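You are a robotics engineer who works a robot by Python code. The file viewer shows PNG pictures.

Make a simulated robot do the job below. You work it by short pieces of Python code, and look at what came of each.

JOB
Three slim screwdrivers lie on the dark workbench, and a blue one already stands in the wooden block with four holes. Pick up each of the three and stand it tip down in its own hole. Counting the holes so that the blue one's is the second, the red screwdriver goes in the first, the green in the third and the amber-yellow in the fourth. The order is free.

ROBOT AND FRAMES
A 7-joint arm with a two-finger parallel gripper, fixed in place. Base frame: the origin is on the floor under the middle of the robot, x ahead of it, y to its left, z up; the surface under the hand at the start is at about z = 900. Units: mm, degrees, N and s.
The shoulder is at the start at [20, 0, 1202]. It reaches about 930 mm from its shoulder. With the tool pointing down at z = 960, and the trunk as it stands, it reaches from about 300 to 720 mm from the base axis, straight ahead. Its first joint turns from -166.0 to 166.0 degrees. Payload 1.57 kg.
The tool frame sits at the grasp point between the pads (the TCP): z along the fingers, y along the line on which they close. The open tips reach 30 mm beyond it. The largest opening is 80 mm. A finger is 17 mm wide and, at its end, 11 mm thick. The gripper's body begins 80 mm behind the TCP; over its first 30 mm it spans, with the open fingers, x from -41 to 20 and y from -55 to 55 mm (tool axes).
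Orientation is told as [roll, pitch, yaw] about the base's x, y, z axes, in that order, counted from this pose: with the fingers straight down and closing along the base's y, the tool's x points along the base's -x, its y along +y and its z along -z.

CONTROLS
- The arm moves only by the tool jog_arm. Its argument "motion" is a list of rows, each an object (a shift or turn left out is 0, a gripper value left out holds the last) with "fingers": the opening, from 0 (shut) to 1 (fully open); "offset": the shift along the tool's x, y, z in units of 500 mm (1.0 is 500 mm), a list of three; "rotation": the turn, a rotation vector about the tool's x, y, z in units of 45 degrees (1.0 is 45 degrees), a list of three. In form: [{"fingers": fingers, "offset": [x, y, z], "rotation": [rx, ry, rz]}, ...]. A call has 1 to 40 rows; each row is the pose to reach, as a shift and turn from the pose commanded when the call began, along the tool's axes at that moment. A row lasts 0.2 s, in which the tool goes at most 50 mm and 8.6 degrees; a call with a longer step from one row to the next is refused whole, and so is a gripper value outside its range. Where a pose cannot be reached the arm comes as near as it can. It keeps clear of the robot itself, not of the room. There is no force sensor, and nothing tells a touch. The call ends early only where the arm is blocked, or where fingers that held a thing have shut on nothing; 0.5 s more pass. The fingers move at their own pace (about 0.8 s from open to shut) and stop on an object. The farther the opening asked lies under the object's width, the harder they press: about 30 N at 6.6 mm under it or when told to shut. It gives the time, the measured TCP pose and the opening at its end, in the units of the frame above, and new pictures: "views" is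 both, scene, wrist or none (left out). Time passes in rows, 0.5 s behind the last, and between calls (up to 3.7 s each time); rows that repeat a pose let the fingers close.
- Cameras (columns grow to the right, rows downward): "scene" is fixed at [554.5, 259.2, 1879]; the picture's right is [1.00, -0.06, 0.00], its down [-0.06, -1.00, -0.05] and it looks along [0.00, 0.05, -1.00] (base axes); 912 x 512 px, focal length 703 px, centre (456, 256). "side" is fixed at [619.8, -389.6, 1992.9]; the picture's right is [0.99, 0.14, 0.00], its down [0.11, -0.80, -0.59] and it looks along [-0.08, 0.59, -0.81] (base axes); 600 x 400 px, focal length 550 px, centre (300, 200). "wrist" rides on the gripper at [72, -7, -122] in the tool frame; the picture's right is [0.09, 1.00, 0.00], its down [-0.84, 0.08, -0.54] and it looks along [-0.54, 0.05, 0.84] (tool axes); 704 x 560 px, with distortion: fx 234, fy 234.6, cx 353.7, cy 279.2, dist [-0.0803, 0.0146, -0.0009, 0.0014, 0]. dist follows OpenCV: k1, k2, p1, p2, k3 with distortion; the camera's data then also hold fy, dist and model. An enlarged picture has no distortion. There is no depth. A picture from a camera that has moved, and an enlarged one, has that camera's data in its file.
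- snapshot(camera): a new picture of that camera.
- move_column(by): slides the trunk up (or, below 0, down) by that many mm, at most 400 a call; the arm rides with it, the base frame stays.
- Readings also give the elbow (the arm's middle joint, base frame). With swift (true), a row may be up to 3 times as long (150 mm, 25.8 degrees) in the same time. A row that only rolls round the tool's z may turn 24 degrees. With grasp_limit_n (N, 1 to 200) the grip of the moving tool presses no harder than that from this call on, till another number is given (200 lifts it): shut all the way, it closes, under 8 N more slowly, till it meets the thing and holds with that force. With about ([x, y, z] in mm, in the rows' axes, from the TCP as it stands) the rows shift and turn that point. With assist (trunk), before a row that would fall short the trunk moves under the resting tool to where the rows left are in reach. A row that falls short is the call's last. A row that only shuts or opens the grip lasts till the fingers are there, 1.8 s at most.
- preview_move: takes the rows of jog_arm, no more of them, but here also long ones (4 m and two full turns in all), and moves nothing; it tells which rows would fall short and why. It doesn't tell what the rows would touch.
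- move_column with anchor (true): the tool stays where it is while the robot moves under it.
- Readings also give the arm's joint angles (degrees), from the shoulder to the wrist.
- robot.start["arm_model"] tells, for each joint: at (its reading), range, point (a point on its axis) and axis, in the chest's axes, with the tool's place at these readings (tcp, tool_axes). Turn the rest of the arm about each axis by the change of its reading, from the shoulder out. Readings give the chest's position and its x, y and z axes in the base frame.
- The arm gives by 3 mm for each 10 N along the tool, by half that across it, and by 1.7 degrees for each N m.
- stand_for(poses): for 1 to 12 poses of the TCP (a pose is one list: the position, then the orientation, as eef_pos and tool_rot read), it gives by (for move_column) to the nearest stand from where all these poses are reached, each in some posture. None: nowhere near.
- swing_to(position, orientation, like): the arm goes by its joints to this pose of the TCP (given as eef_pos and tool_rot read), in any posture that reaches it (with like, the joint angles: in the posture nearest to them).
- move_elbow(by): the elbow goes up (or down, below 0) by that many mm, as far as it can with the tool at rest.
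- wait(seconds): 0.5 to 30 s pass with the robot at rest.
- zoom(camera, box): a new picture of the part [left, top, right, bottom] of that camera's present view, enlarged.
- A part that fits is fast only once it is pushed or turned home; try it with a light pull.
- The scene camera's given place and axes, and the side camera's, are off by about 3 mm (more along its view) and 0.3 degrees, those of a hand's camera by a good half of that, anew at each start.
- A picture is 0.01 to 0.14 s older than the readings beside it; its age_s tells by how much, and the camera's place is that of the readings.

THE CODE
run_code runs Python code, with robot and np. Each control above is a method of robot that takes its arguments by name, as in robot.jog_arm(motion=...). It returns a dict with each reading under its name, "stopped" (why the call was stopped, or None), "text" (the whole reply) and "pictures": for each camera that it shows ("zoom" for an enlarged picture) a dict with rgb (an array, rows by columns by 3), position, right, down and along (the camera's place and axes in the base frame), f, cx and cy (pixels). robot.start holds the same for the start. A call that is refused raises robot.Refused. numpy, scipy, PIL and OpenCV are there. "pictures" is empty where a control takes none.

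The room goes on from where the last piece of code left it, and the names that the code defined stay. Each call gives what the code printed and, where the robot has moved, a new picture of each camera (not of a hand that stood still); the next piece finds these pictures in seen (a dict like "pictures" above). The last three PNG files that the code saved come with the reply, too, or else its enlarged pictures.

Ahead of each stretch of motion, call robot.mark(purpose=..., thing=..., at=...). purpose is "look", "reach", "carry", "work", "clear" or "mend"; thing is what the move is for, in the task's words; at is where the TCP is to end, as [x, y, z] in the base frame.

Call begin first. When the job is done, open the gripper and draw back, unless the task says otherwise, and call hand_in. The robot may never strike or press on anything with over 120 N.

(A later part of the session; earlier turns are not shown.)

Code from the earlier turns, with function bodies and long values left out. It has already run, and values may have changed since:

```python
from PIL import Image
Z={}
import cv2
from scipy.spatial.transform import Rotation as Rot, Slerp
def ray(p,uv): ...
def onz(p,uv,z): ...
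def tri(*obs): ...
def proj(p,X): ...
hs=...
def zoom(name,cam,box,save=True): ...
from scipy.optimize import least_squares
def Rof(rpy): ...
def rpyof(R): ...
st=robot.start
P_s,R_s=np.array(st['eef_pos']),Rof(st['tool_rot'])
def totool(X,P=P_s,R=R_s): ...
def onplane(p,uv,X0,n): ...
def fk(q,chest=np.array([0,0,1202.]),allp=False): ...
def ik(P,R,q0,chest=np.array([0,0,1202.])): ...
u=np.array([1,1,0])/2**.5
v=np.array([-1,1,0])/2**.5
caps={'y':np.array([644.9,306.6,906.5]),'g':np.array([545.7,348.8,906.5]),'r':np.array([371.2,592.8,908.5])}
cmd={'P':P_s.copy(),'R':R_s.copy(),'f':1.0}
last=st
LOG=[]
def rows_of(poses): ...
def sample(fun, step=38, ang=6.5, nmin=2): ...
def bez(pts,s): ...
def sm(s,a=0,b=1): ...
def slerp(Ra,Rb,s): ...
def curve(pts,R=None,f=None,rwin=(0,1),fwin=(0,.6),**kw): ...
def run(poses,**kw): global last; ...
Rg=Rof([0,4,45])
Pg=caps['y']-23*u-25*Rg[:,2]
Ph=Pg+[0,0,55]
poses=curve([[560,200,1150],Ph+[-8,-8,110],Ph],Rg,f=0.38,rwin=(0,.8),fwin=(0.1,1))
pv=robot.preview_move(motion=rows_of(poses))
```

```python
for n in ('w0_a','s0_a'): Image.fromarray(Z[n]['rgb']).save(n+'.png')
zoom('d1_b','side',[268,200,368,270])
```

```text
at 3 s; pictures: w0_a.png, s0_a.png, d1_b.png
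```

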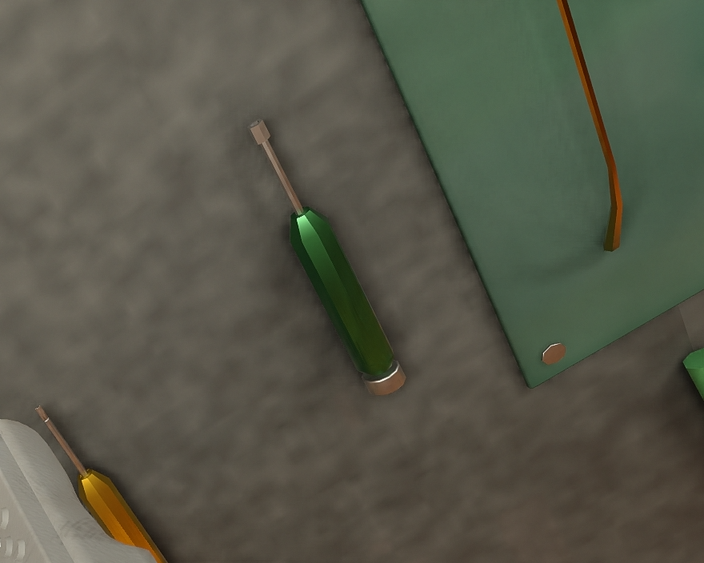

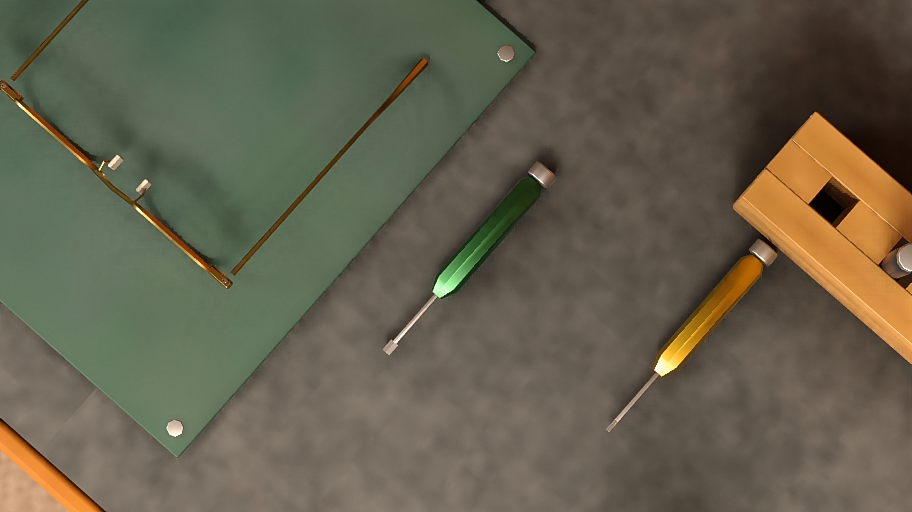

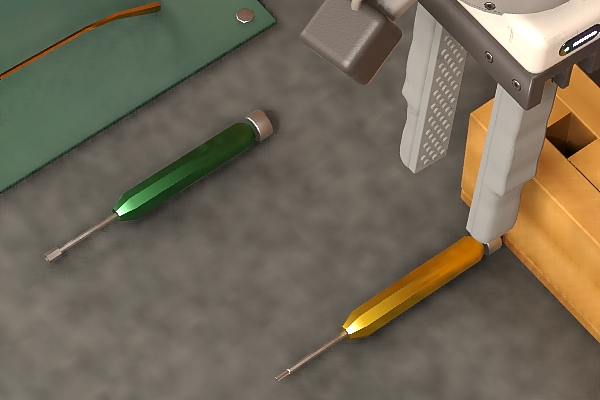

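```python
ST={0:(P_s,R_s,80.0),1:(np.array(last['eef_pos']),Rof(last['tool_rot']),last['grip_width'])}
meta={}
for n in ['block','gy','red','h12','h34','bottle','hand2','s0_a','camh_s']: meta[n]=('scene',0)
for n in ['sblock','sred','sh','hand','d0_a','camh_d']: meta[n]=('side',0)
for n in ['d1','d1_b']: meta[n]=('side',1)
for n in ['wblock','fing','w0_a','w0_b','w0_c','w0_d']: meta[n]=('wrist',0)
for n in ['w1_a','w1_b','w1_c','w1_f','w1_all','w1_g']: meta[n]=('wrist',1)
OBS=[]
def ob(pt,*a):
    for n,uv in zip(a[::2],a[1::2]): OBS.append((pt,n,np.array(uv,float)))
wb={1:[(564,366),(513,363),(514,320),(567,323)],3:[(297,349),(243,345),(235,300),(292,304)],4:[(160,340),(105,336),(91,290),(149,294)]}
for k,(p,a,b) in hs.items():
    for i in range(4): ob(f'h{k}_{i}','h12' if k==1 else 'h34',a[i],'sh',b[i],'w1_b',wb[k][i])
ob('rivet','s0_a',(506,53),'d1_b',(245,15.5),'w0_a',(554,354),'w1_c',(465,506))
ob('gtip','gy',(187,342),'d1_b',(47,259),'w0_a',(256,123),'w1_c',(497,35))
ob('gneck','gy',(253,268),'d1_b',(116,215),'w0_a',(301,212),'w1_c',(452,185))
ob('ytip','gy',(477,445),'d1_b',(276,378),'w0_a',(38,406),'w1_c',(132,172))
ob('yneck','gy',(543,371),'d1_b',(346,334),'w0_a',(84,473),'w1_c',(123,297))
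ob('gcap','gy',(391,111),'d1_b',(260,125),'w0_a',(384,378),'w1_c',(375.5,420.5))
ob('ycap','gy',(680.5,212.5),'sh',(125,219),'w1_f',(323,233))
ob('cornC','h34',(737,294),'sh',(515,330),'w1_b',(89,379),'wblock',(242,542))
ob('cornA','gy',(749,28),'sh',(206,25),'w1_b',(634,412),'wblock',(472,429))
ob('cornD','block',(587,464),'sblock',(418,310),'w1_b',(38,236))
ob('blue','h12',(596,345),'sh',(286,94))
ob('Tp+','w1_f',(518,172),'fing',(497,160),'d1_b',(417,175))
ob('Tp-','w1_f',(194,144),'fing',(232,137))
ob('Tm+','fing',(486,204),'d1_b',(445,156))
ob('Tm-','fing',(235,180))
def corr(p,cam,s,C):
    q=dict(p)
    if cam=='wrist':
        P,R,_=ST[s];e=C['wrist'];Rc=Rot.from_rotvec(R@np.radians(e[3:])).as_matrix();pos=p['position']+R@e[:3]
        e=C.get(s,np.zeros(6));Rs=Rot.from_rotvec(np.radians(e[3:])).as_matrix();pos=P+Rs@(pos-P)+e[:3];Rc=Rs@Rc
    else:
        e=C[cam];Rc=Rot.from_rotvec(np.radians(e[3:])).as_matrix();pos=p['position']+e[:3]
    q['position']=pos
    for k in('right','down','along'): q[k]=Rc@p[k]
    return q
def bundle(show=True):
    global C,PT,TP
    names=sorted({o[0] for o in OBS if o[0][0]!='T'});keys=['scene','side','wrist']+list(ST)
    X0=[tri(*[(Z[n],uv) for p,n,uv in OBS if p==k])[0] for k in names]
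    def un(x):
        return {k:x[6*i:6*i+6] for i,k in enumerate(keys)},dict(zip(names,x[6*len(keys)+3:].reshape(-1,3))),x[6*len(keys):6*len(keys)+3]
    def f(x,det=False):
        C,PT,TP=un(x);res=[];cams={n:corr(Z[n],*meta[n],C) for n in {o[1] for o in OBS}}
        for p,n,uv in OBS:
            if p[0]=='T':
                s=meta[n][1];P,R,w=ST[s];e=C[s]
                X=P+e[:3]+Rot.from_rotvec(np.radians(e[3:])).as_matrix()@R@np.array([TP[0]*(1 if p[1]=='p' else -1),(w/2+TP[1])*(1 if p[2]=='+' else -1),TP[2]])
            else: X=PT[p]
            res.append((proj(cams[n],X)-uv)/1.0)
        if det: return res
        res+=[C['scene']/[3,3,5,.3,.3,.3],C['side']/[3,4,4,.3,.3,.3],C['wrist']/[1.8,1.8,2.5,.17,.17,.17]]+[C[s]/[.3,.3,.3,.08,.08,.08] for s in ST]+[(TP-[8,.8,29.7])/[1,1,.5]]
        return np.concatenate(res)
    s=least_squares(f,np.r_[np.zeros(6*len(keys)),8,.8,29.7,np.ravel(X0)],loss='soft_l1',f_scale=2)
    C,PT,TP=un(s.x);sd=un(np.sqrt(np.diag(np.linalg.inv(s.jac.T@s.jac))))
    if show:
        for k in C: print(k,np.round(C[k],2).tolist(),sd[0][k][:3])
        print('TP',TP)
        for k in PT:
            if k[0]!='h': print(k,PT[k],sd[1][k])
        for k in (1,3,4): print('hole',k,np.mean([PT[f'h{k}_{i}'] for i in range(4)],0))
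        for o,r_ in zip(OBS,f(s.x,True)):
            if np.linalg.norm(r_)>1.8: print('  res',o[0],o[1],r_)
bundle()
```

```text
scene [0.69, -0.56, 1.84, -0.04, 0.0, 0.07] [2.2 2.4 2.1]
side [0.03, -1.1, 2.2, 0.19, -0.1, 0.22] [2.5 2.8 2.9]
wrist [-1.93, -1.05, -3.08, 0.02, 0.04, -0.15] [0.6 0.3 1. ]
0 [-0.05, 0.1, -0.08, -0.01, 0.03, 0.04] [0.3 0.3 0.3]
1 [0.04, -0.09, 0.06, -0.0, -0.0, -0.03] [0.3 0.3 0.3]
TP [ 8.9  1.2 29.9]
blue [ 692.7  291.5 1021.4] [0.5 0.5 1.3]
cornA [664.6 359.5 964.1] [0.5 0.7 1.3]
cornC [784.9 240.1 964. ] [0.7 0.6 1.3]
cornD [750.7 205.4 963.2] [0.7 0.6 1.3]
gcap [543.5 344.3 908.8] [0.5 0.6 1.4]
gneck [491.3 292.2 908.7] [0.5 0.5 1.3]
gtip [466.8 267.5 908.4] [0.5 0.5 1.3]
rivet [530.2 402.4 905.4] [0.5 0.8 1.4]
ycap [642.6 302.4 909.4] [0.5 0.6 1.5]
yneck [590.8 250.  907.8] [0.5 0.5 1.3]
ytip [566.1 225.4 908.4] [0.5 0.5 1.3]
hole 1 [669.8 319.8 964.1]
hole 3 [726.7 263.3 964. ]
hole 4 [755.  235.1 964.1]
  res Tp+ w1_f [-1.2  1.4]
  res Tp+ fing [ 3.5 -8.3]
  res Tp- fing [ 4.8 -9. ]
  res Tm+ fing [ 1.9 -2.7]
  res Tm+ d1_b [ 5.1 -1.3]
  res Tm- fing [3.8 0.2]
at 3 s; pictures: none, as the robot has not moved
```

```python
w0=st['pictures']['wrist'];w1=robot.snapshot(camera='wrist')['pictures']['wrist']
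for n,w,uvs in [('fing',w0,[(497,160),(232,137),(486,204),(235,180)]),('wblock',w0,[(243,237),(230,293)]),('w1_f',w1,[(518,172),(194,144)]),('w1_a',w1,[(397,259),(284,249)])]:
    print(n,{a:b for a,b in Z[n].items() if a in('f','fy','cx','cy')},Z[n]['rgb'].shape)
    for uv in uvs:
        o,d=ray(Z[n],uv);print('  ',proj(w,o+100*d))
a=np.vstack([cv2.resize(w['rgb'][215:275,270:440],None,fx=6,fy=6,interpolation=cv2.INTER_CUBIC) for w in (w0,w1)])
Image.fromarray(a).save('cmp.png')
zoom('d1_f','side',[325,205,365,245])
```

```text
fing {'f': 523.1, 'cx': 362.5, 'cy': 243.4} (563, 704, 3)
   [413.5 242. ]
   [295.9 231.9]
   [408.8 261.6]
   [297.1 250.9]
wblock {'f': 626.8, 'cx': 81.4, 'cy': 336.2} (563, 704, 3)
   [413.7 242.3]
   [409.  263.1]
w1_f {'f': 1632.2, 'cx': 343.3, 'cy': 451.6} (563, 704, 3)
   [378.7 239.1]
   [332.4 235.1]
w1_a {'f': 576.3, 'cx': 336.2, 'cy': 358.1} (563, 704, 3)
   [378.4 239. ]
   [332.6 234.9]
at 3 s; pictures: cmp.png, d1_f.png
```

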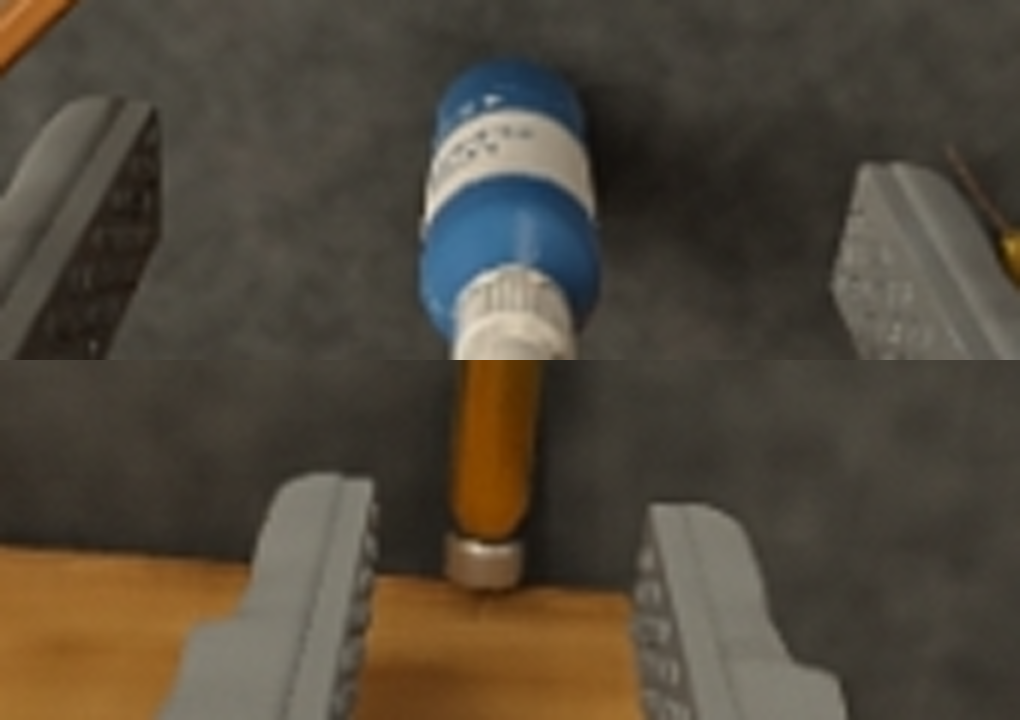

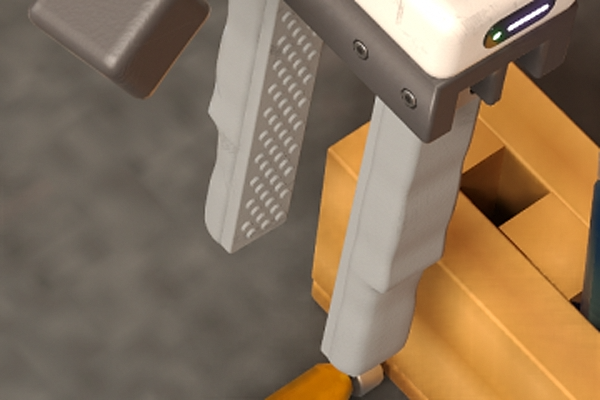

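```python
sn=robot.snapshot(camera='wrist');print(sn['text'],sn.keys())
with np.printoptions(precision=4):
    for n,s in [('fing',0),('w1_a',1),('w1_f',1),('w1_b',1),('w1_c',1)]:
        P,R,_=ST[s];p=Z[n];print(n,p['position'],R.T@(p['position']-P),R.T@p['right'],R.T@p['down'],R.T@p['along'])
    print(sn['pictures']['wrist']['position'])
P,R=fk(last['joint angles']);print(P,rpyof(R))
```

```text
taken dict_keys(['stopped', 'text', 'taken', 'pictures'])
fing [ 424.4   89.7 1262.9] [  71.4123   -6.9754 -121.3   ] [0.0913 0.9958 0.0006] [-0.8368  0.077  -0.5421] [-0.5399  0.0491  0.8403]
w1_a [ 588.3  242.1 1113.1] [  74.3295   -6.2091 -120.4691] [ 0.0924  0.9958 -0.0001] [-0.8368  0.0775 -0.5421] [-0.5398  0.0502  0.8403]
w1_f [ 588.3  242.1 1113.1] [  74.3295   -6.2091 -120.4691] [ 0.0924  0.9958 -0.0001] [-0.8368  0.0775 -0.5421] [-0.5398  0.0502  0.8403]
w1_b [ 588.3  242.1 1113.1] [  74.3295   -6.2091 -120.4691] [ 0.0924  0.9958 -0.0001] [-0.8368  0.0775 -0.5421] [-0.5398  0.0502  0.8403]
w1_c [ 588.3  242.1 1113.1] [  74.3295   -6.2091 -120.4691] [ 0.0924  0.9958 -0.0001] [-0.8368  0.0775 -0.5421] [-0.5398  0.0502  0.8403]
[ 588.3  242.1 1113.1]
[629.4 291.8 987. ] [-0.1  4.1 44.7]
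at 3 s; pictures: none, as the robot has not moved
```

```python
CW=np.array([72.,-7,-122]);AX={'right':np.array([.0918,.9958,.0002]),'down':np.array([-.8368,.0772,-.5421]),'along':np.array([-.5398,.0497,.8403])}
CMD0=np.array([0.1,0.3,-0.4])   # start reading -> best estimate of the start pose
def station(s,r,pic,c=None):
    c=c or cmd
    Pf,Rf=fk(r['joint angles'],np.array([0,0,1202.+(98-r['trunk travel left (down, up)'][1])]));Re=Rof(r['tool_rot'])
    R=Rot.from_matrix([Rf,Re]).mean().as_matrix()
    E=np.array([r['eef_pos'],Pf,pic['position']-R@CW,c['P']+CMD0])
    ST[s]=(np.average(E,0,[1,1,1,.6]),R,r['grip_width']);print('station',s,ST[s][0],rpyof(R),'\n',E-ST[s][0])
station(0,st,Z['fing'],{'P':P_s});station(1,last,Z['w1_a'])
def corr(p,cam,s,C):
    q=dict(p)
    if cam=='wrist':
        P,R,_=ST[s];e=C.get(s,np.zeros(6));P=P+e[:3];R=Rot.from_rotvec(np.radians(e[3:])).as_matrix()@R
        e=C['wrist'];q['position']=P+R@(CW+e[:3]);Rc=R@Rot.from_rotvec(np.radians(e[3:])).as_matrix()
        for k in AX: q[k]=Rc@AX[k]
    else:
        e=C[cam];Rc=Rot.from_rotvec(np.radians(e[3:])).as_matrix();q['position']=p['position']+e[:3]
        for k in AX: q[k]=Rc@p[k]
    return q
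def cam(n): return corr(Z[n],*meta[n],C)
meta['d1_f']=('side',1)
OBS=[o for o in OBS if not(o[0][0]=='T' and o[1]=='d1_b')]
ob('Tp+','d1_f',(231,254));ob('Tm+','d1_f',(287,218))
bundle()
```

```text
station 0 [ 496.    97.  1141.3] [-0.  -0.   0.1] 
 [[-0.2 -0.2  0.3]
 [-0.1  0.4  0.1]
 [ 0.4 -0.3 -0.4]
 [-0.1  0.1 -0.1]]
station 1 [629.5 291.8 986.8] [-0.1  4.2 44.7] 
 [[ 1.   0.5  0.7]
 [-0.1 -0.   0.3]
 [-1.2 -0.6 -0.6]
 [ 0.5  0.1 -0.7]]
scene [0.5, -0.64, 0.16, 0.02, -0.01, -0.03] [2.1 2.4 1.9]
side [-0.78, -1.0, 0.68, 0.18, -0.11, 0.17] [2.5 2.8 2.8]
wrist [-1.43, 0.02, 0.26, 0.05, 0.03, -0.04] [0.5 0.3 0.8]
0 [0.02, 0.01, -0.02, -0.02, -0.01, 0.03] [0.3 0.3 0.3]
1 [-0.02, 0.0, 0.02, -0.01, 0.02, -0.03] [0.3 0.3 0.3]
TP [ 8.   1.  29.7]
blue [ 692.9  292.2 1018.6] [0.5 0.5 1.1]
cornA [664.9 360.4 961.2] [0.5 0.6 1.1]
cornC [785.1 240.6 961.2] [0.6 0.5 1.1]
cornD [750.8 205.9 960.4] [0.6 0.5 1.1]
gcap [543.6 345.5 905.4] [0.4 0.6 1.2]
gneck [491.2 293.4 905.3] [0.4 0.5 1.1]
gtip [466.6 268.6 905. ] [0.5 0.5 1.1]
rivet [530.4 403.6 902. ] [0.5 0.7 1.2]
ycap [642.9 303.2 906.5] [0.5 0.5 1.4]
yneck [590.8 251.  904.4] [0.4 0.4 1.1]
ytip [566.  226.3 905.1] [0.4 0.4 1.1]
hole 1 [670.  320.6 961.2]
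hole 3 [726.9 263.9 961.2]
hole 4 [755.2 235.6 961.3]
  res Tm- fing [-0.1  4.4]
  res Tm+ d1_f [-1.7  3.1]
at 3 s; pictures: none, as the robot has not moved
```

```python
P,R,_=ST[0]
for n,uvs in [('hand',[(374,259),(378,232),(381,197)]),('hand2',[(750,273),(759,440)])]:
    for uv in uvs: print(n,uv,totool(onplane(cam(n),uv,P-41*R[:,0],R[:,0]),P,R))
Pg=np.array([630.3,290.1,931.7])
print('blue in tool',totool(PT['blue'],Pg,Rg))
zoom('d1_h','side',[325,175,400,240]);meta['d1_h']=('side',1)
im=Z['d1_h']['rgb'].copy();P,R,_=ST[1]
b=totool(PT['blue'],Pg,Rg)
for a in np.arange(0,6.3,.3):
    q=proj(cam('d1_h'),P+R@(b+[6*np.cos(a),6*np.sin(a),0]));cv2.circle(im,tuple(int(x) for x in q),1,(255,0,255),-1)
Image.fromarray(im).save('d1_h.png')
```

```text
hand (374, 259) [-41.  -17.1 -86.5]
hand (378, 232) [-41.    0.9 -91.4]
hand (381, 197) [ -41.    15.5 -111.1]
hand2 (750, 273) [ -41.    21.8 -112.6]
hand2 (759, 440) [ -41.   -11.5 -126.6]
blue in tool [-39.5 -42.8 -89.9]
at 3 s; pictures: d1_h.png
```

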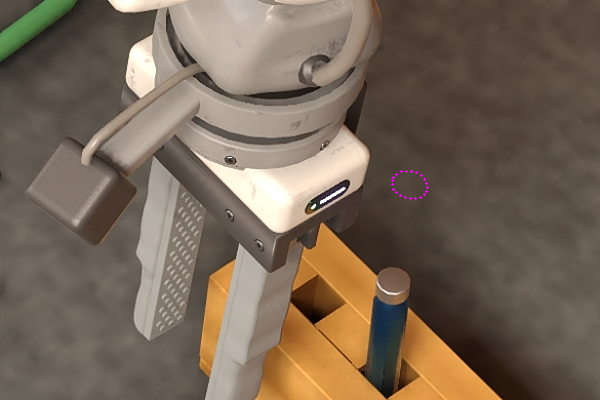

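```python
robot.mark(purpose='reach',thing='amber-yellow screwdriver',at=[float(x) for x in Pg])
r=run(curve([Pg],step=20))
zoom('w2_a','wrist',[270,80,450,300]);meta['w2_a']=('wrist',2)
zoom('d2','side',[315,215,385,272]);meta['d2']=('side',2)
station(2,r,Z['w2_a'])
for k in('ytip','yneck','ycap'): print(k,proj(cam('w2_a'),PT[k]),totool(PT[k],*ST[2][:2]))
```

```text
5 rows; stopped: None
t: 4.1
eef_pos: [629.6, 290.7, 931.0]
tool_rot: [0.0, 4.2, 44.7]
grip_width: 30.2
joint angles: [-23.5, 78.8, 9.3, 31.5, -11.0, 74.2, -15.7]
elbow: [347.0, 150.9, 1238.9]
joints allow a turn about the tool's z of: [200.0, -160.0]
trunk travel left (down, up): [-382.0, 98.0]
chest position: [-0.2, 0.9, 1202.0]
chest axes: [[1.0, 0.0, 0.0], [0.0, 1.0, 0.0], [0.0, 0.0, 1.0]]
cmd [630.3 290.1 931.7] [-0.  4. 45.]
station 2 [629.5 290.8 930.9] [-0.   4.2 44.7] 
 [[ 0.1 -0.1  0.1]
 [-0.1 -0.6 -0.4]
 [-0.6  1.  -0. ]
 [ 0.9 -0.4  0.4]]
ytip [372.2  51.8] [88.3 -1.2 32.4]
yneck [354.6 233.8] [53.4 -1.1 30.4]
ycap [330.2 505.4] [-20.   -0.6  23. ]
at 4 s; pictures: scene, wrist, side, w2_a.png, d2.png
```

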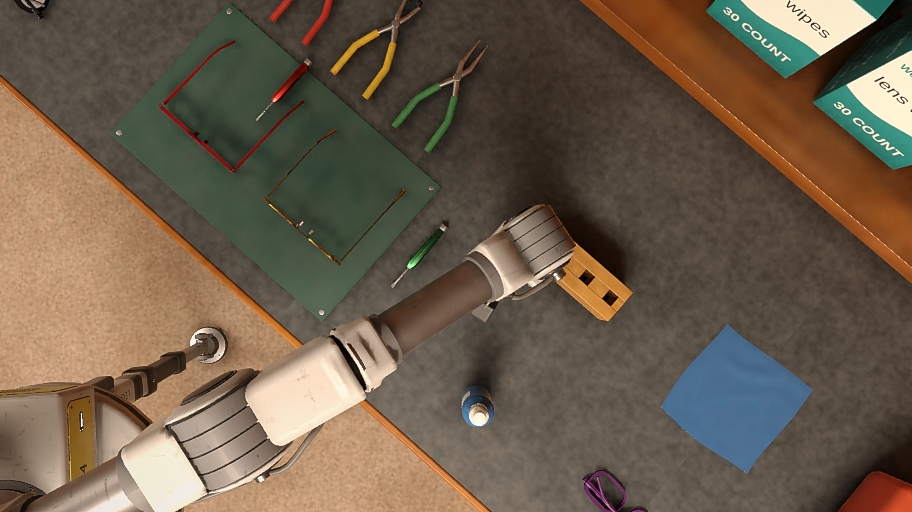

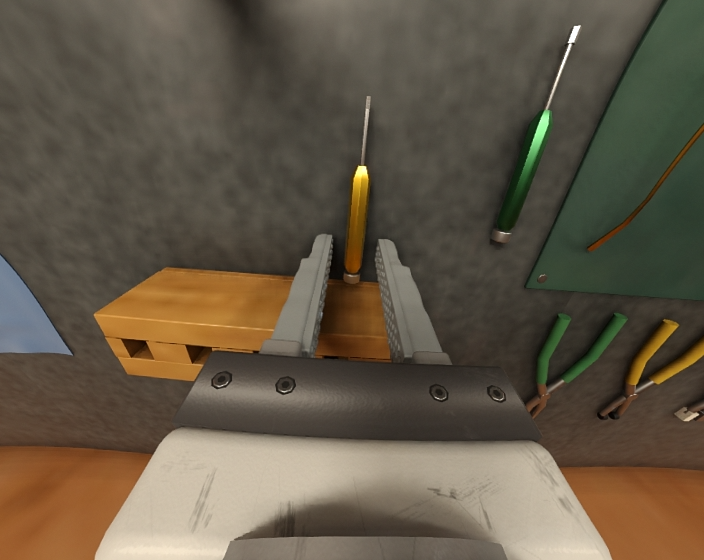

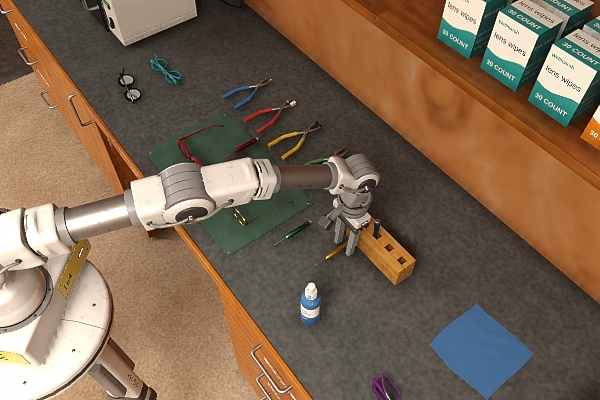

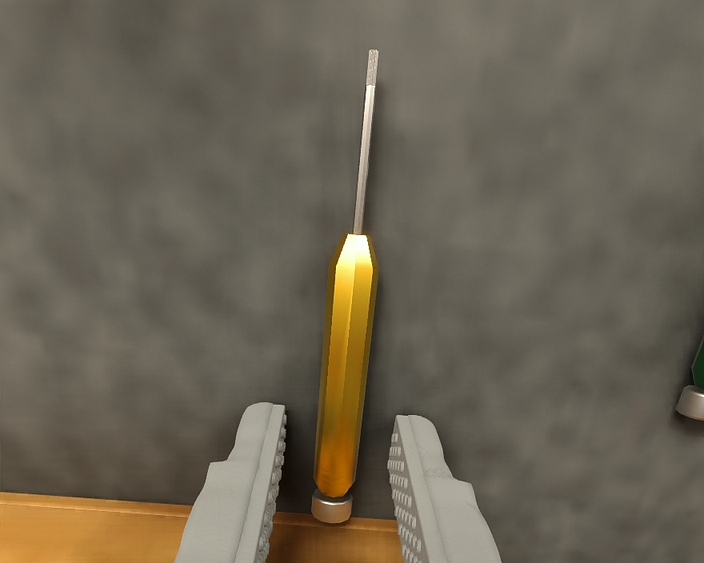

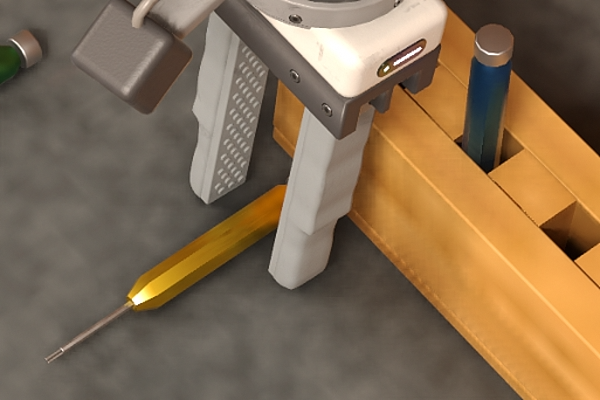

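```python
zoom('w2_b','wrist',[80,250,300,390],False);meta['w2_b']=('wrist',2)
zoom('w2_c','wrist',[470,10,620,300],False);meta['w2_c']=('wrist',2)
r=run([(cmd['P'],cmd['R'],0.0)])
zoom('w2_g','wrist',[270,80,450,300]);meta['w2_g']=('wrist',2)
zoom('d2_g','side',[315,215,385,272]);meta['d2_g']=('side',2)
```

```text
1 rows; stopped: None
t: 4.7
eef_pos: [630.1, 290.8, 931.3]
tool_rot: [-0.1, 4.2, 44.7]
grip_width: 11.0
joint angles: [-23.5, 78.9, 9.3, 31.1, -11.0, 74.4, -15.7]
elbow: [347.3, 148.3, 1236.7]
joints allow a turn about the tool's z of: [200.0, -160.0]
trunk travel left (down, up): [-382.0, 98.0]
chest position: [-0.2, 0.9, 1202.0]
chest axes: [[1.0, 0.0, 0.0], [0.0, 1.0, 0.0], [0.0, 0.0, 1.0]]
cmd [630.3 290.1 931.7] [-0.  4. 45.]
at 5 s; pictures: scene, wrist, side, w2_g.png, d2_g.png
```

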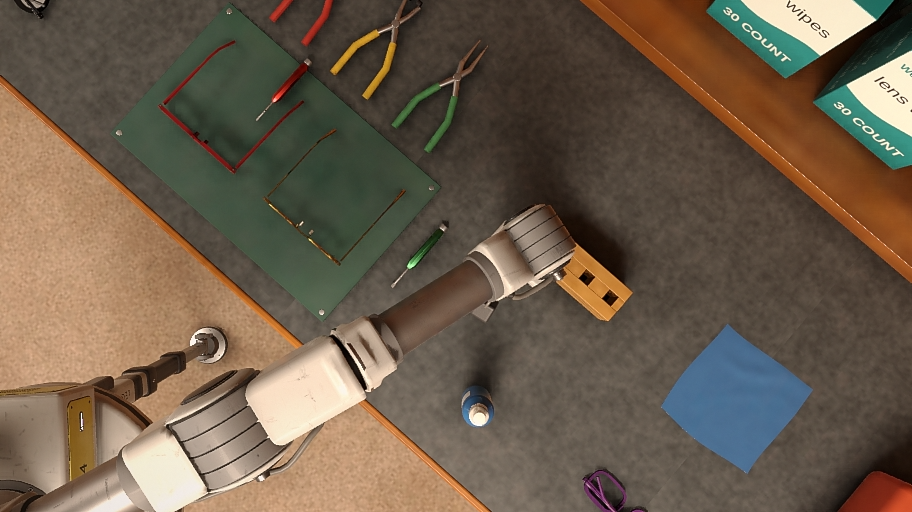

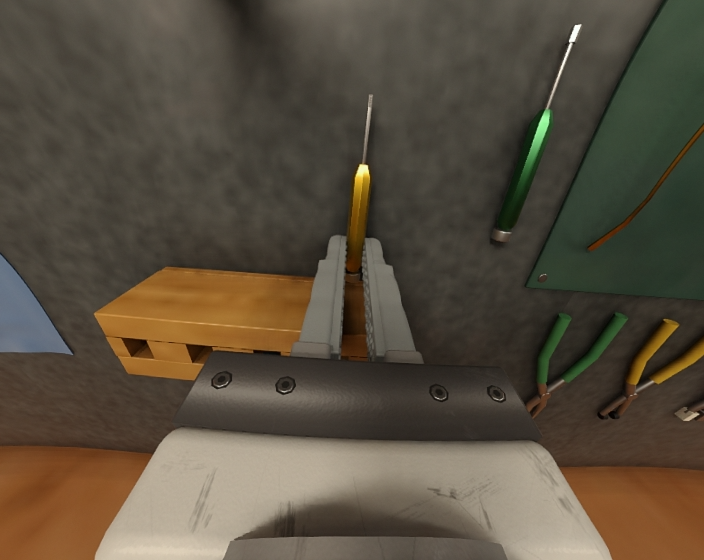

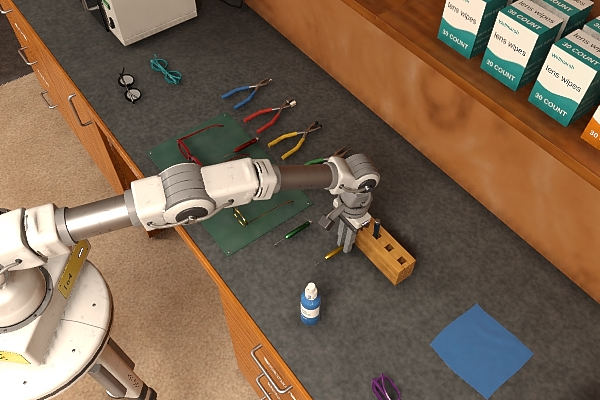

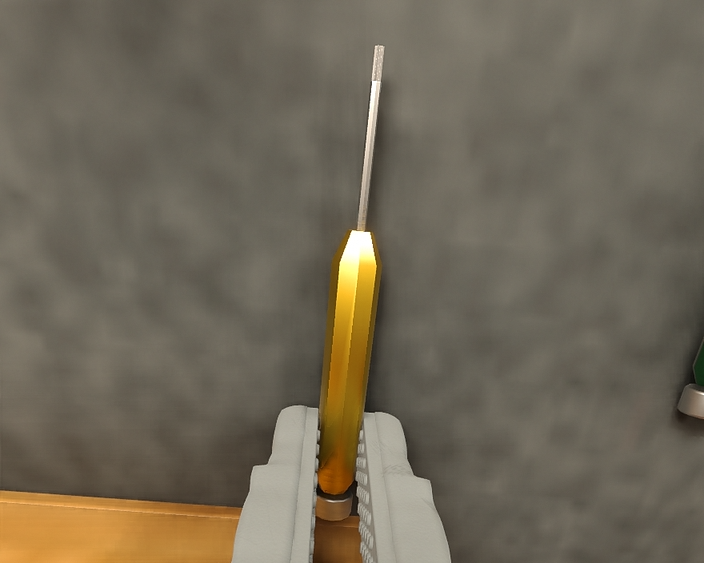

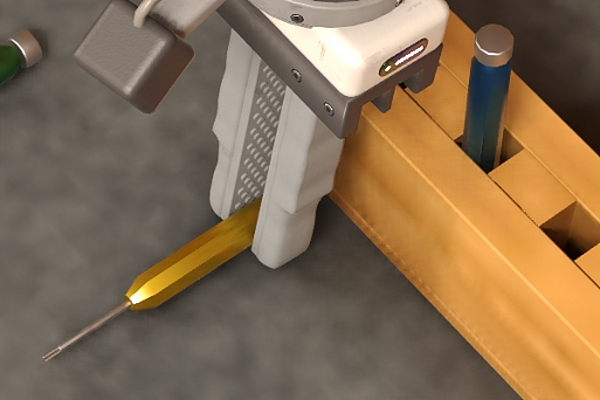

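```python
HOLE={k:np.mean([PT[f'h{k}_{i}'] for i in range(4)],0) for k in (1,3,4)}
bc=(PT['cornA']+PT['cornD'])/2
standing={'blue':(np.array([695.5,292.2]),9,1019)}
def dist_obs(X):
    out={'table':X[:,2]-900}
    d=np.c_[np.abs((X-bc)@u)-24.5,np.abs((X-bc)@v)-85.5,X[:,2]-961.3]
    out['block']=np.linalg.norm(np.maximum(d,0),axis=1)+np.minimum(d.max(1),0)
    for n,(c,rad,top) in {**standing,'bottle':(np.array([574.5,108]),21,1042)}.items():
        d=np.c_[np.linalg.norm(X[:,:2]-c,axis=1)-rad,X[:,2]-top]
        out[n]=np.linalg.norm(np.maximum(d,0),axis=1)+np.minimum(d.max(1),0)
    return out
def grid(xs,ys,zs): return np.array(np.meshgrid(xs,ys,zs)).reshape(3,-1).T.astype(float)
L=np.linspace
def parts(w,tip=None,capend=None):
    p={'fing':(np.vstack([grid([-8.5,0,8.5],[s*w/2,s*(w/2+11)],L(10,30,4)) for s in(1,-1)]+[grid([-8.5,0,8.5],[s*w/2,s*(w/2+17)],L(-80,10,16)) for s in(1,-1)]),0),
       'body':(np.vstack([grid([-21,0,21],L(-47,47,9),L(-125,-80,4)),grid([-42],L(-23,23,4),L(-135,-85,4))]),0),
       'cam':(grid([55,75,93],[-25,-7,10],[-155,-135,-112]),0),
       'ring':(grid([0],[0],L(-190,-140,4)),45),'wrist':(np.array([[0,0,-225.]]),75)}
    if tip is not None:
        d=(capend-tip)/np.linalg.norm(capend-tip)
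        p['shaft']=(tip+np.outer(L(0,35,6),d),2.5);p['handle']=(tip+np.outer(L(42,107,10),d),6.5)
    return p
def clear(poses,w,tip=None,capend=None,lim=40):
    best={}
    for i,(P,R,f) in enumerate(poses):
        for pn,(X,rad) in parts(w,tip,capend).items():
            for on,d in dist_obs(P+X@R.T).items():
                m=d.min()-rad
                if m<best.get((pn,on),(1e9,))[0]: best[(pn,on)]=(round(float(m),1),i)
    print({f'{a}-{b}':x for (a,b),x in best.items() if x[0]<lim})
def track(poses,q,show=True):
    q=np.array(q,float);Pa,Ra=cmd['P'],cmd['R'];ch=np.array([0,0,last['chest position'][2]])
    for P,R,_ in poses:
        for t in L(0,1,9)[1:]:
            Pt,Rt=Pa+(P-Pa)*t,slerp(Ra,R,t)
            def e(q):
                p,r=fk(q,ch);return np.r_[Pt-p,300*Rot.from_matrix(Rt@r.T).as_rotvec()]
            e0=e(q);J=np.array([(e0-e(q+.01*np.eye(7)[i]))/.01 for i in range(7)]).T
            q=q+J.T@np.linalg.solve(J@J.T+1e-3*np.eye(6),e0)
        Pa,Ra=P,R
        if show: print(P,rpyof(R),q)
    return q
tipT=np.array([89.,0,32.2]);ax=np.array([np.cos(np.radians(4.2)),0,np.sin(np.radians(4.2))]);capT=tipT-113*ax
Rp=Rof([0,4.2-90,4]);Phov=HOLE[4]+[0,0,12]-Rp@tipT
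P0=cmd['P'].copy()
def fun(s):
    P=bez([P0,P0-6*u+[0,0,70],P0-10*u+[0,0,130],[660,235,1095],Phov+[-10,0,45],Phov],s)
    t=sm(s,0.06,0.97)*.5+.5*np.clip((s-.1)/.83,0,1)
    return P,Rof([0,4+(-85.8-4)*t,45-41*t]),None
poses=sample(fun)
track(poses,last['joint angles']);clear(poses,12,tipT,capT)
pv=robot.preview_move(motion=rows_of(poses));print(pv)
```

```text
[629.5 289.2 945.5] [ 0.  4. 45.] [-23.2  76.7   9.5  33.4 -10.9  74.2 -15.9]
[628.6 287.2 971. ] [ 0.   2.6 44.4] [-22.4  71.8   9.7  39.2 -10.6  72.1 -15.2]
[629.  284.4 992.5] [ 0.  -3.  41.8] [-20.4  64.2  10.3  51.2  -9.5  62.4 -12.9]
[ 630.6  281.2 1009.2] [ 0.  -8.6 39.2] [-18.8  58.6  10.7  60.1  -8.5  53.7 -11. ]
[ 633.1  277.6 1023.2] [  0.  -14.2  36.7] [-17.4  54.1  10.8  67.4  -7.6  45.3  -9.2]
[ 636.5  273.7 1035.2] [  0.  -19.8  34.1] [-16.4  50.5  10.7  73.7  -6.8  37.1  -7.5]
[ 640.7  269.7 1045.7] [  0.  -25.4  31.6] [-15.8  47.5  10.2  79.2  -6.3  28.9  -5.7]
[ 645.6  265.5 1054.9] [  0. -31.  29.] [-15.8  45.1   9.1  83.9  -5.8  20.7  -3.6]
[ 651.2  261.3 1063. ] [  0.  -36.6  26.5] [-16.7  43.3   7.1  88.1  -5.4  12.5  -1.3]
[ 657.4  257.1 1070.1] [  0.  -42.2  23.9] [-18.7  42.1   3.9  91.5  -4.7   4.3   1.2]
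[ 664.3  253.  1076.2] [  0.  -47.8  21.4] [-21.8  41.6  -0.5  94.4  -2.9  -3.8   3.2]
[ 671.7  249.  1081.2] [ -0.  -53.3  18.8] [-25.5  42.   -5.3  96.5   0.3 -11.6   4.1]
[ 679.8  245.3 1085.2] [ -0.  -58.9  16.3] [-28.9  43.2  -9.5  97.8   4.6 -19.2   4.1]
[ 688.4  241.9 1087.9] [  0.  -64.5  13.7] [-31.6  45.2 -12.6  98.4   9.3 -26.6   3.6]
[ 697.5  239.  1089.1] [ -0.  -70.1  11.2] [-33.8  47.8 -14.9  98.   14.1 -33.6   2.8]
[ 707.   236.5 1088.2] [  0.  -75.7   8.6] [-35.4  51.2 -16.5  96.6  19.  -40.3   2. ]
[ 716.7  234.8 1084.2] [  0.  -81.3   6. ] [-36.5  55.3 -17.5  94.1  23.9 -46.7   1.1]
[ 724.2  234.  1077.1] [ -0.  -85.6   4.1] [-37.1  59.1 -18.1  91.3  27.7 -51.4   0.3]
[ 729.6  233.8 1064.4] [  0.  -85.8   4. ] [-36.7  61.3 -17.9  89.3  27.9 -51.8   0.5]
{'fing-table': (15.0, 0), 'fing-block': (17.1, 0), 'fing-blue': (29.2, 7), 'body-blue': (14.2, 0), 'ring-blue': (38.0, 0), 'shaft-table': (17.1, 0), 'shaft-block': (9.5, 18), 'shaft-blue': (38.7, 13), 'handle-table': (13.2, 0), 'handle-block': (4.1, 0), 'handle-blue': (20.9, 6)}
{'stopped': None, 'text': 'every row is in reach', 'every row is in reach': '', 'pictures': {}}
at 5 s; pictures: scene, wrist, side
```

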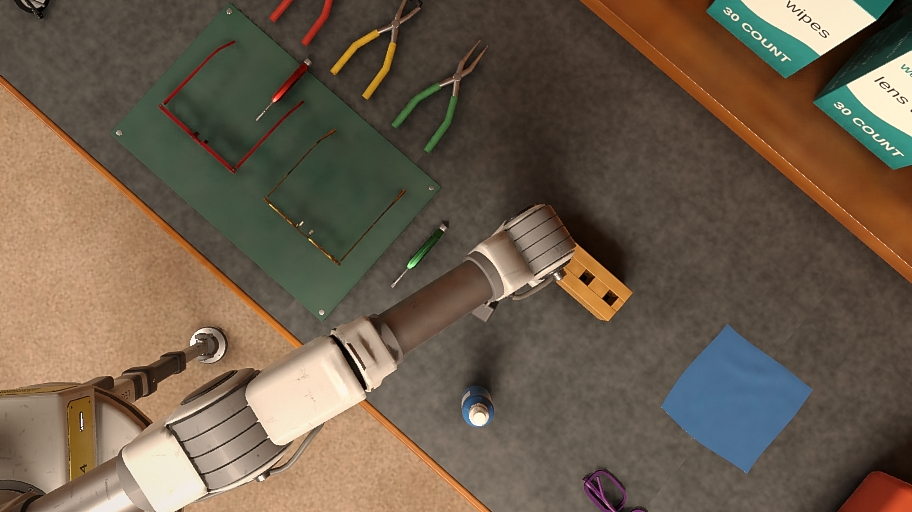

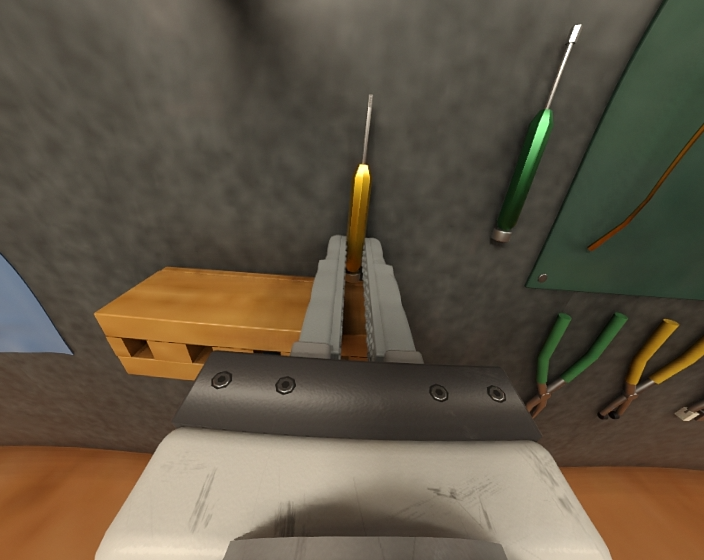

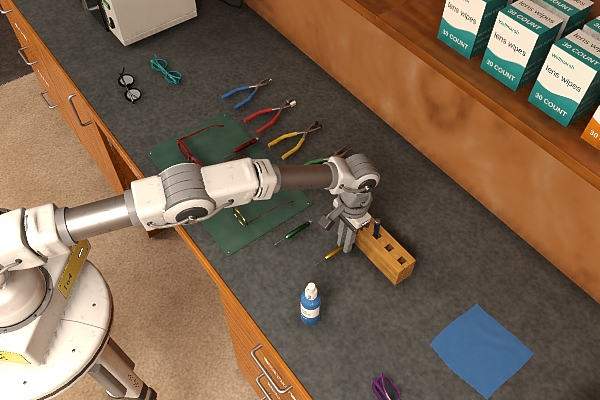

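```python
def fun(s):
    P=bez([P0,P0-12*u+[0,0,70],P0-10*u+[0,0,130],[660,235,1095],Phov+[-10,0,45],Phov],s)
    t=sm(s,0.06,0.97)*.5+.5*np.clip((s-.1)/.83,0,1)
    return P,Rof([0,4+(-85.8-4)*t,45-41*t]),None
poses=sample(fun)
robot.mark(purpose='carry',thing='amber-yellow screwdriver',at=[float(x) for x in Phov-[0,0,65]])
r=run(poses)
def zm(name,c,s,X,half,save=True):
    p=st['pictures'][c] if c!='wrist' else robot.snapshot(camera='wrist')['pictures']['wrist']
    q=proj(p,X);h,w=p['rgb'].shape[:2]
    z=zoom(name,c,[max(0,q[0]-half),max(0,q[1]-half),min(w,q[0]+half),min(h,q[1]+half)],save);meta[name]=(c,s);return z
zm('w3','wrist',3,HOLE[4]+[0,0,35],100)
zm('d3','side',3,HOLE[4]+[0,0,55],33)
zm('s3','scene',3,HOLE[4]+[0,0,55],42)
station(3,r,Z['w3'])
```

```text
19 rows; stopped: None
t: 9.0
eef_pos: [730.5, 233.9, 1064.3]
tool_rot: [-2.6, -85.7, 6.5]
grip_width: 10.9
joint angles: [-37.2, 61.6, -19.0, 89.1, 28.0, -51.3, 1.2]
elbow: [292.2, 191.1, 1344.5]
joints allow a turn about the tool's z of: [270.0, -290.0]
trunk travel left (down, up): [-382.0, 98.0]
chest position: [-0.2, 0.9, 1202.0]
chest axes: [[1.0, 0.0, 0.0], [0.0, 1.0, 0.0], [0.0, 0.0, 1.0]]
cmd [ 729.6  233.8 1064.4] [  0.  -85.8   4. ]
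station 3 [ 730.7  233.8 1064.2] [ -2.3 -85.7   6.2] 
 [[-0.2  0.1  0.1]
 [ 0.5 -1.1  0.6]
 [ 0.4  0.9 -0.6]
 [-1.   0.3 -0.2]]
at 9 s; pictures: scene, wrist, side, w3.png, d3.png, s3.png
```

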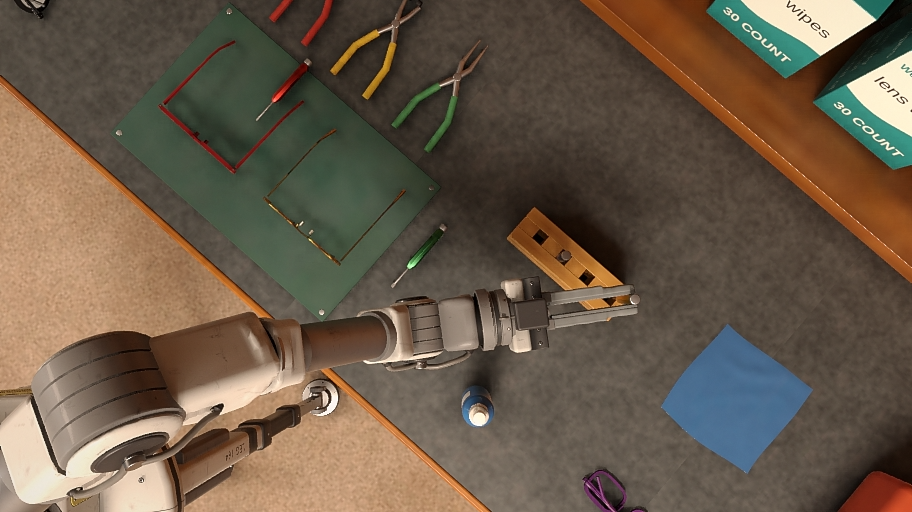

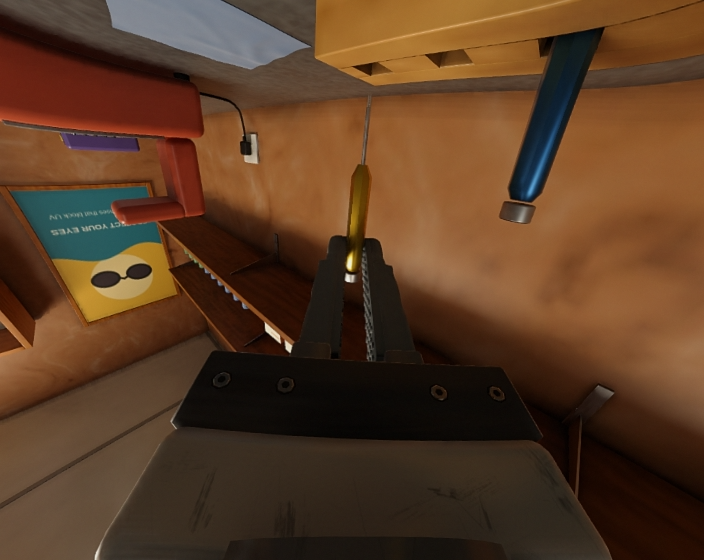

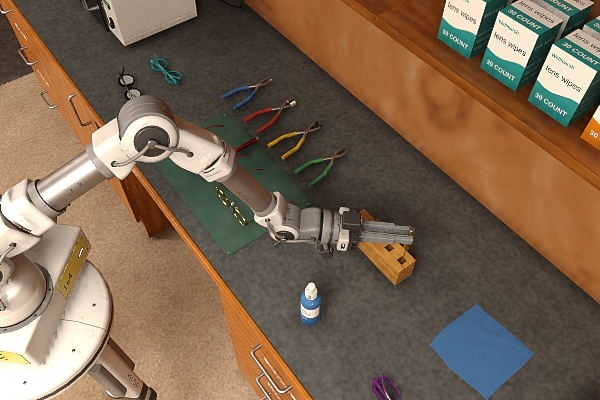

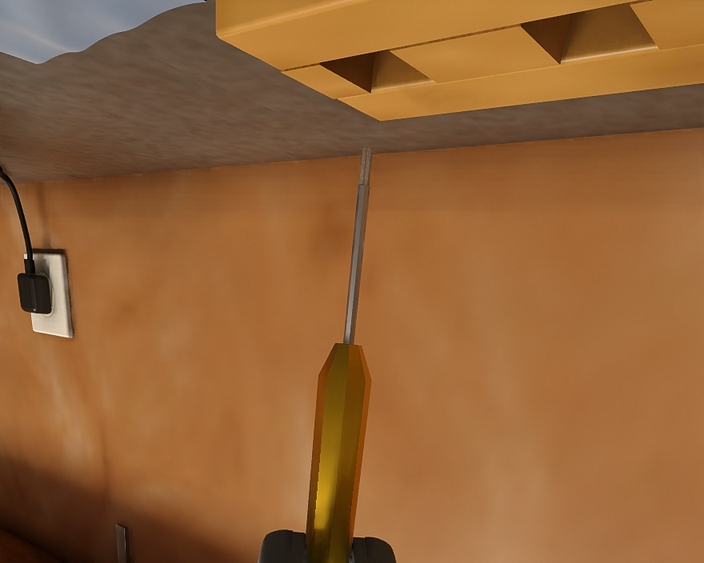

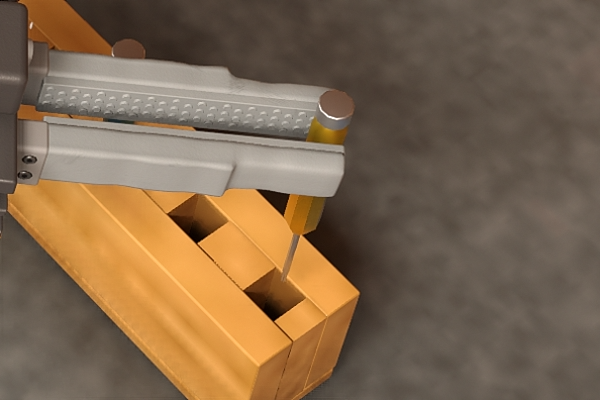

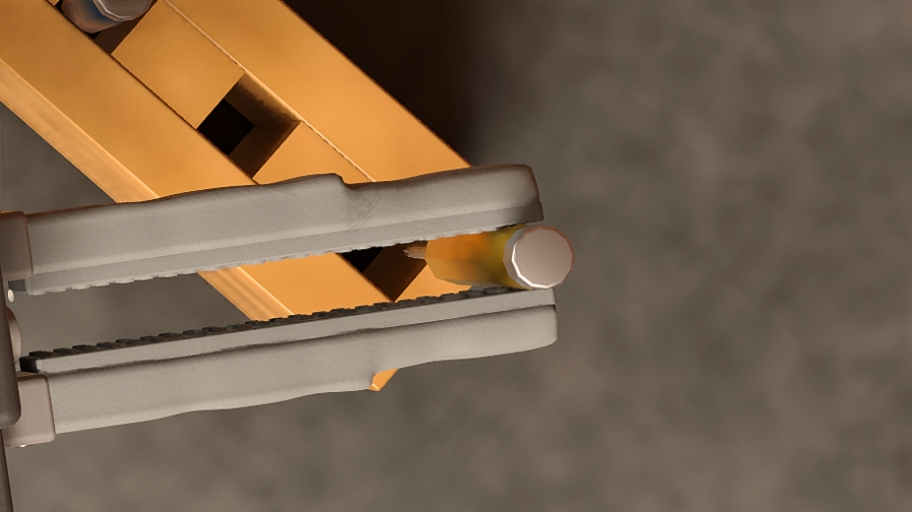

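```python
ob('ytip','w2_a',(373.5,50));ob('yneck','w2_a',(358,234));ob('ycap','w2_a',(332,507))
ob('h4_0','w3',(435,81));ob('h4_1','w3',(370,93));ob('h4_2','w3',(319,64));ob('h4_3','w3',(388,50))
ob('h3_0','w3',(660,49));ob('h3_1','w3',(560,64));ob('h3_2','w3',(520,24));ob('h3_3','w3',(629,3))
ob('cornC','w3',(381,121));ob('cornD','w3',(216,36))
ob('y3tip','w3',(367,148),'d3',(284,280),'s3',(405,250))
ob('y3top','d3',(336,104),'s3',(543,257))
bundle()
HOLE={k:np.mean([PT[f'h{k}_{i}'] for i in range(4)],0) for k in (1,3,4)}
print(totool(PT['y3tip'],*ST[3][:2]),totool(PT['y3top'],*ST[3][:2]),np.linalg.norm(PT['y3tip']-PT['y3top']))
print(PT['y3tip']-HOLE[4],PT['y3top']-HOLE[4])
```

```text
scene [0.43, -0.64, -0.5, 0.01, 0.01, -0.04] [2.  2.4 1.7]
side [-1.57, -0.18, -1.0, 0.2, -0.13, 0.16] [2.4 2.7 2.7]
wrist [-1.17, 0.0, 0.44, 0.04, -0.01, -0.03] [0.3 0.2 0.4]
0 [-0.04, 0.08, -0.02, 0.0, 0.01, 0.04] [0.3 0.3 0.3]
1 [-0.3, 0.06, 0.32, -0.02, 0.03, -0.03] [0.2 0.2 0.3]
2 [0.11, -0.18, -0.12, -0.0, -0.0, -0.01] [0.2 0.2 0.3]
3 [0.22, 0.04, -0.14, 0.01, -0.03, -0.0] [0.3 0.3 0.3]
TP [ 8.   1.  29.9]
blue [ 692.4  292.1 1018.9] [0.4 0.3 0.8]
cornA [664.4 360.1 961.6] [0.4 0.5 0.7]
cornC [784.5 240.6 961.7] [0.5 0.3 0.4]
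cornD [750.  205.9 961.3] [0.5 0.3 0.4]
gcap [543.4 345.3 905.8] [0.4 0.5 0.9]
gneck [491.  293.3 905.7] [0.4 0.4 0.8]
gtip [466.4 268.6 905.4] [0.4 0.4 0.7]
rivet [530.1 403.4 902.4] [0.4 0.7 1. ]
y3tip [755.3 235.1 972.7] [0.5 0.3 0.4]
y3top [ 755.6  235.2 1085. ] [0.5 0.4 0.9]
ycap [642.4 303.  907.3] [0.4 0.4 1. ]
yneck [590.3 251.  904.9] [0.3 0.3 0.8]
ytip [565.7 226.2 905.7] [0.3 0.3 0.7]
hole 1 [669.6 320.4 961.6]
hole 3 [726.3 263.9 961.6]
hole 4 [754.6 235.5 961.7]
  res Tm- fing [-0.1  4.9]
  res Tm+ d1_f [-1.   3.1]
  res y3tip d3 [-2.1 -0.2]
[89.4 -0.2 31.3] [-22.6  -0.4  23.3] 112.28331139243005
[ 0.8 -0.4 11. ] [  1.1  -0.3 123.3]
at 9 s; pictures: none, as the robot has not moved
```

```python
P1=cmd['P']+[-.9,.35,0];Pin=P1-[0,0,65]
poses=curve([P1-[0,0,8],P1-[0,0,20],Pin],step=14)
clear(poses,12)
robot.mark(purpose='carry',thing='amber-yellow screwdriver',at=[float(x) for x in Pin])
r=run(poses)
zm('w4','wrist',4,HOLE[4]+[0,0,25],100,False)
zm('d4','side',4,HOLE[4]+[0,0,25],33)
zm('s4','scene',4,HOLE[4]+[0,0,25],42)
station(4,r,Z['w4'])
print(proj(cam('d4'),PT['cornC']),proj(cam('d4'),PT['cornD']),proj(cam('d4'),HOLE[4]))
```

```text
{'fing-block': (27.5, 6), 'fing-blue': (28.3, 6), 'body-block': (34.7, 6), 'cam-table': (14.9, 6), 'wrist-bottle': (34.6, 3)}
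7 rows; stopped: None
t: 10.8
eef_pos: [728.4, 234.6, 999.6]
tool_rot: [-2.4, -85.6, 6.5]
grip_width: 11.1
joint angles: [-36.4, 69.8, -17.5, 85.1, 29.1, -55.3, 2.2]
elbow: [306.1, 200.6, 1295.9]
joints allow a turn about the tool's z of: [260.0, -220.0]
trunk travel left (down, up): [-382.0, 98.0]
chest position: [-0.2, 0.9, 1202.0]
chest axes: [[1.0, 0.0, 0.0], [0.0, 1.0, 0.0], [0.0, 0.0, 1.0]]
cmd [728.7 234.2 999.4] [  0.  -85.8   4. ]
station 4 [728.3 234.6 999.8] [ -2.6 -85.6   6.7] 
 [[ 0.1  0.  -0.2]
 [-0.7 -0.3  0.1]
 [ 0.2  0.3  0.6]
 [ 0.5 -0.1 -0.7]]
[378.1 243.7] [277.4 317.2] [293.3 245.7]
at 11 s; pictures: scene, wrist, side, d4.png, s4.png
```

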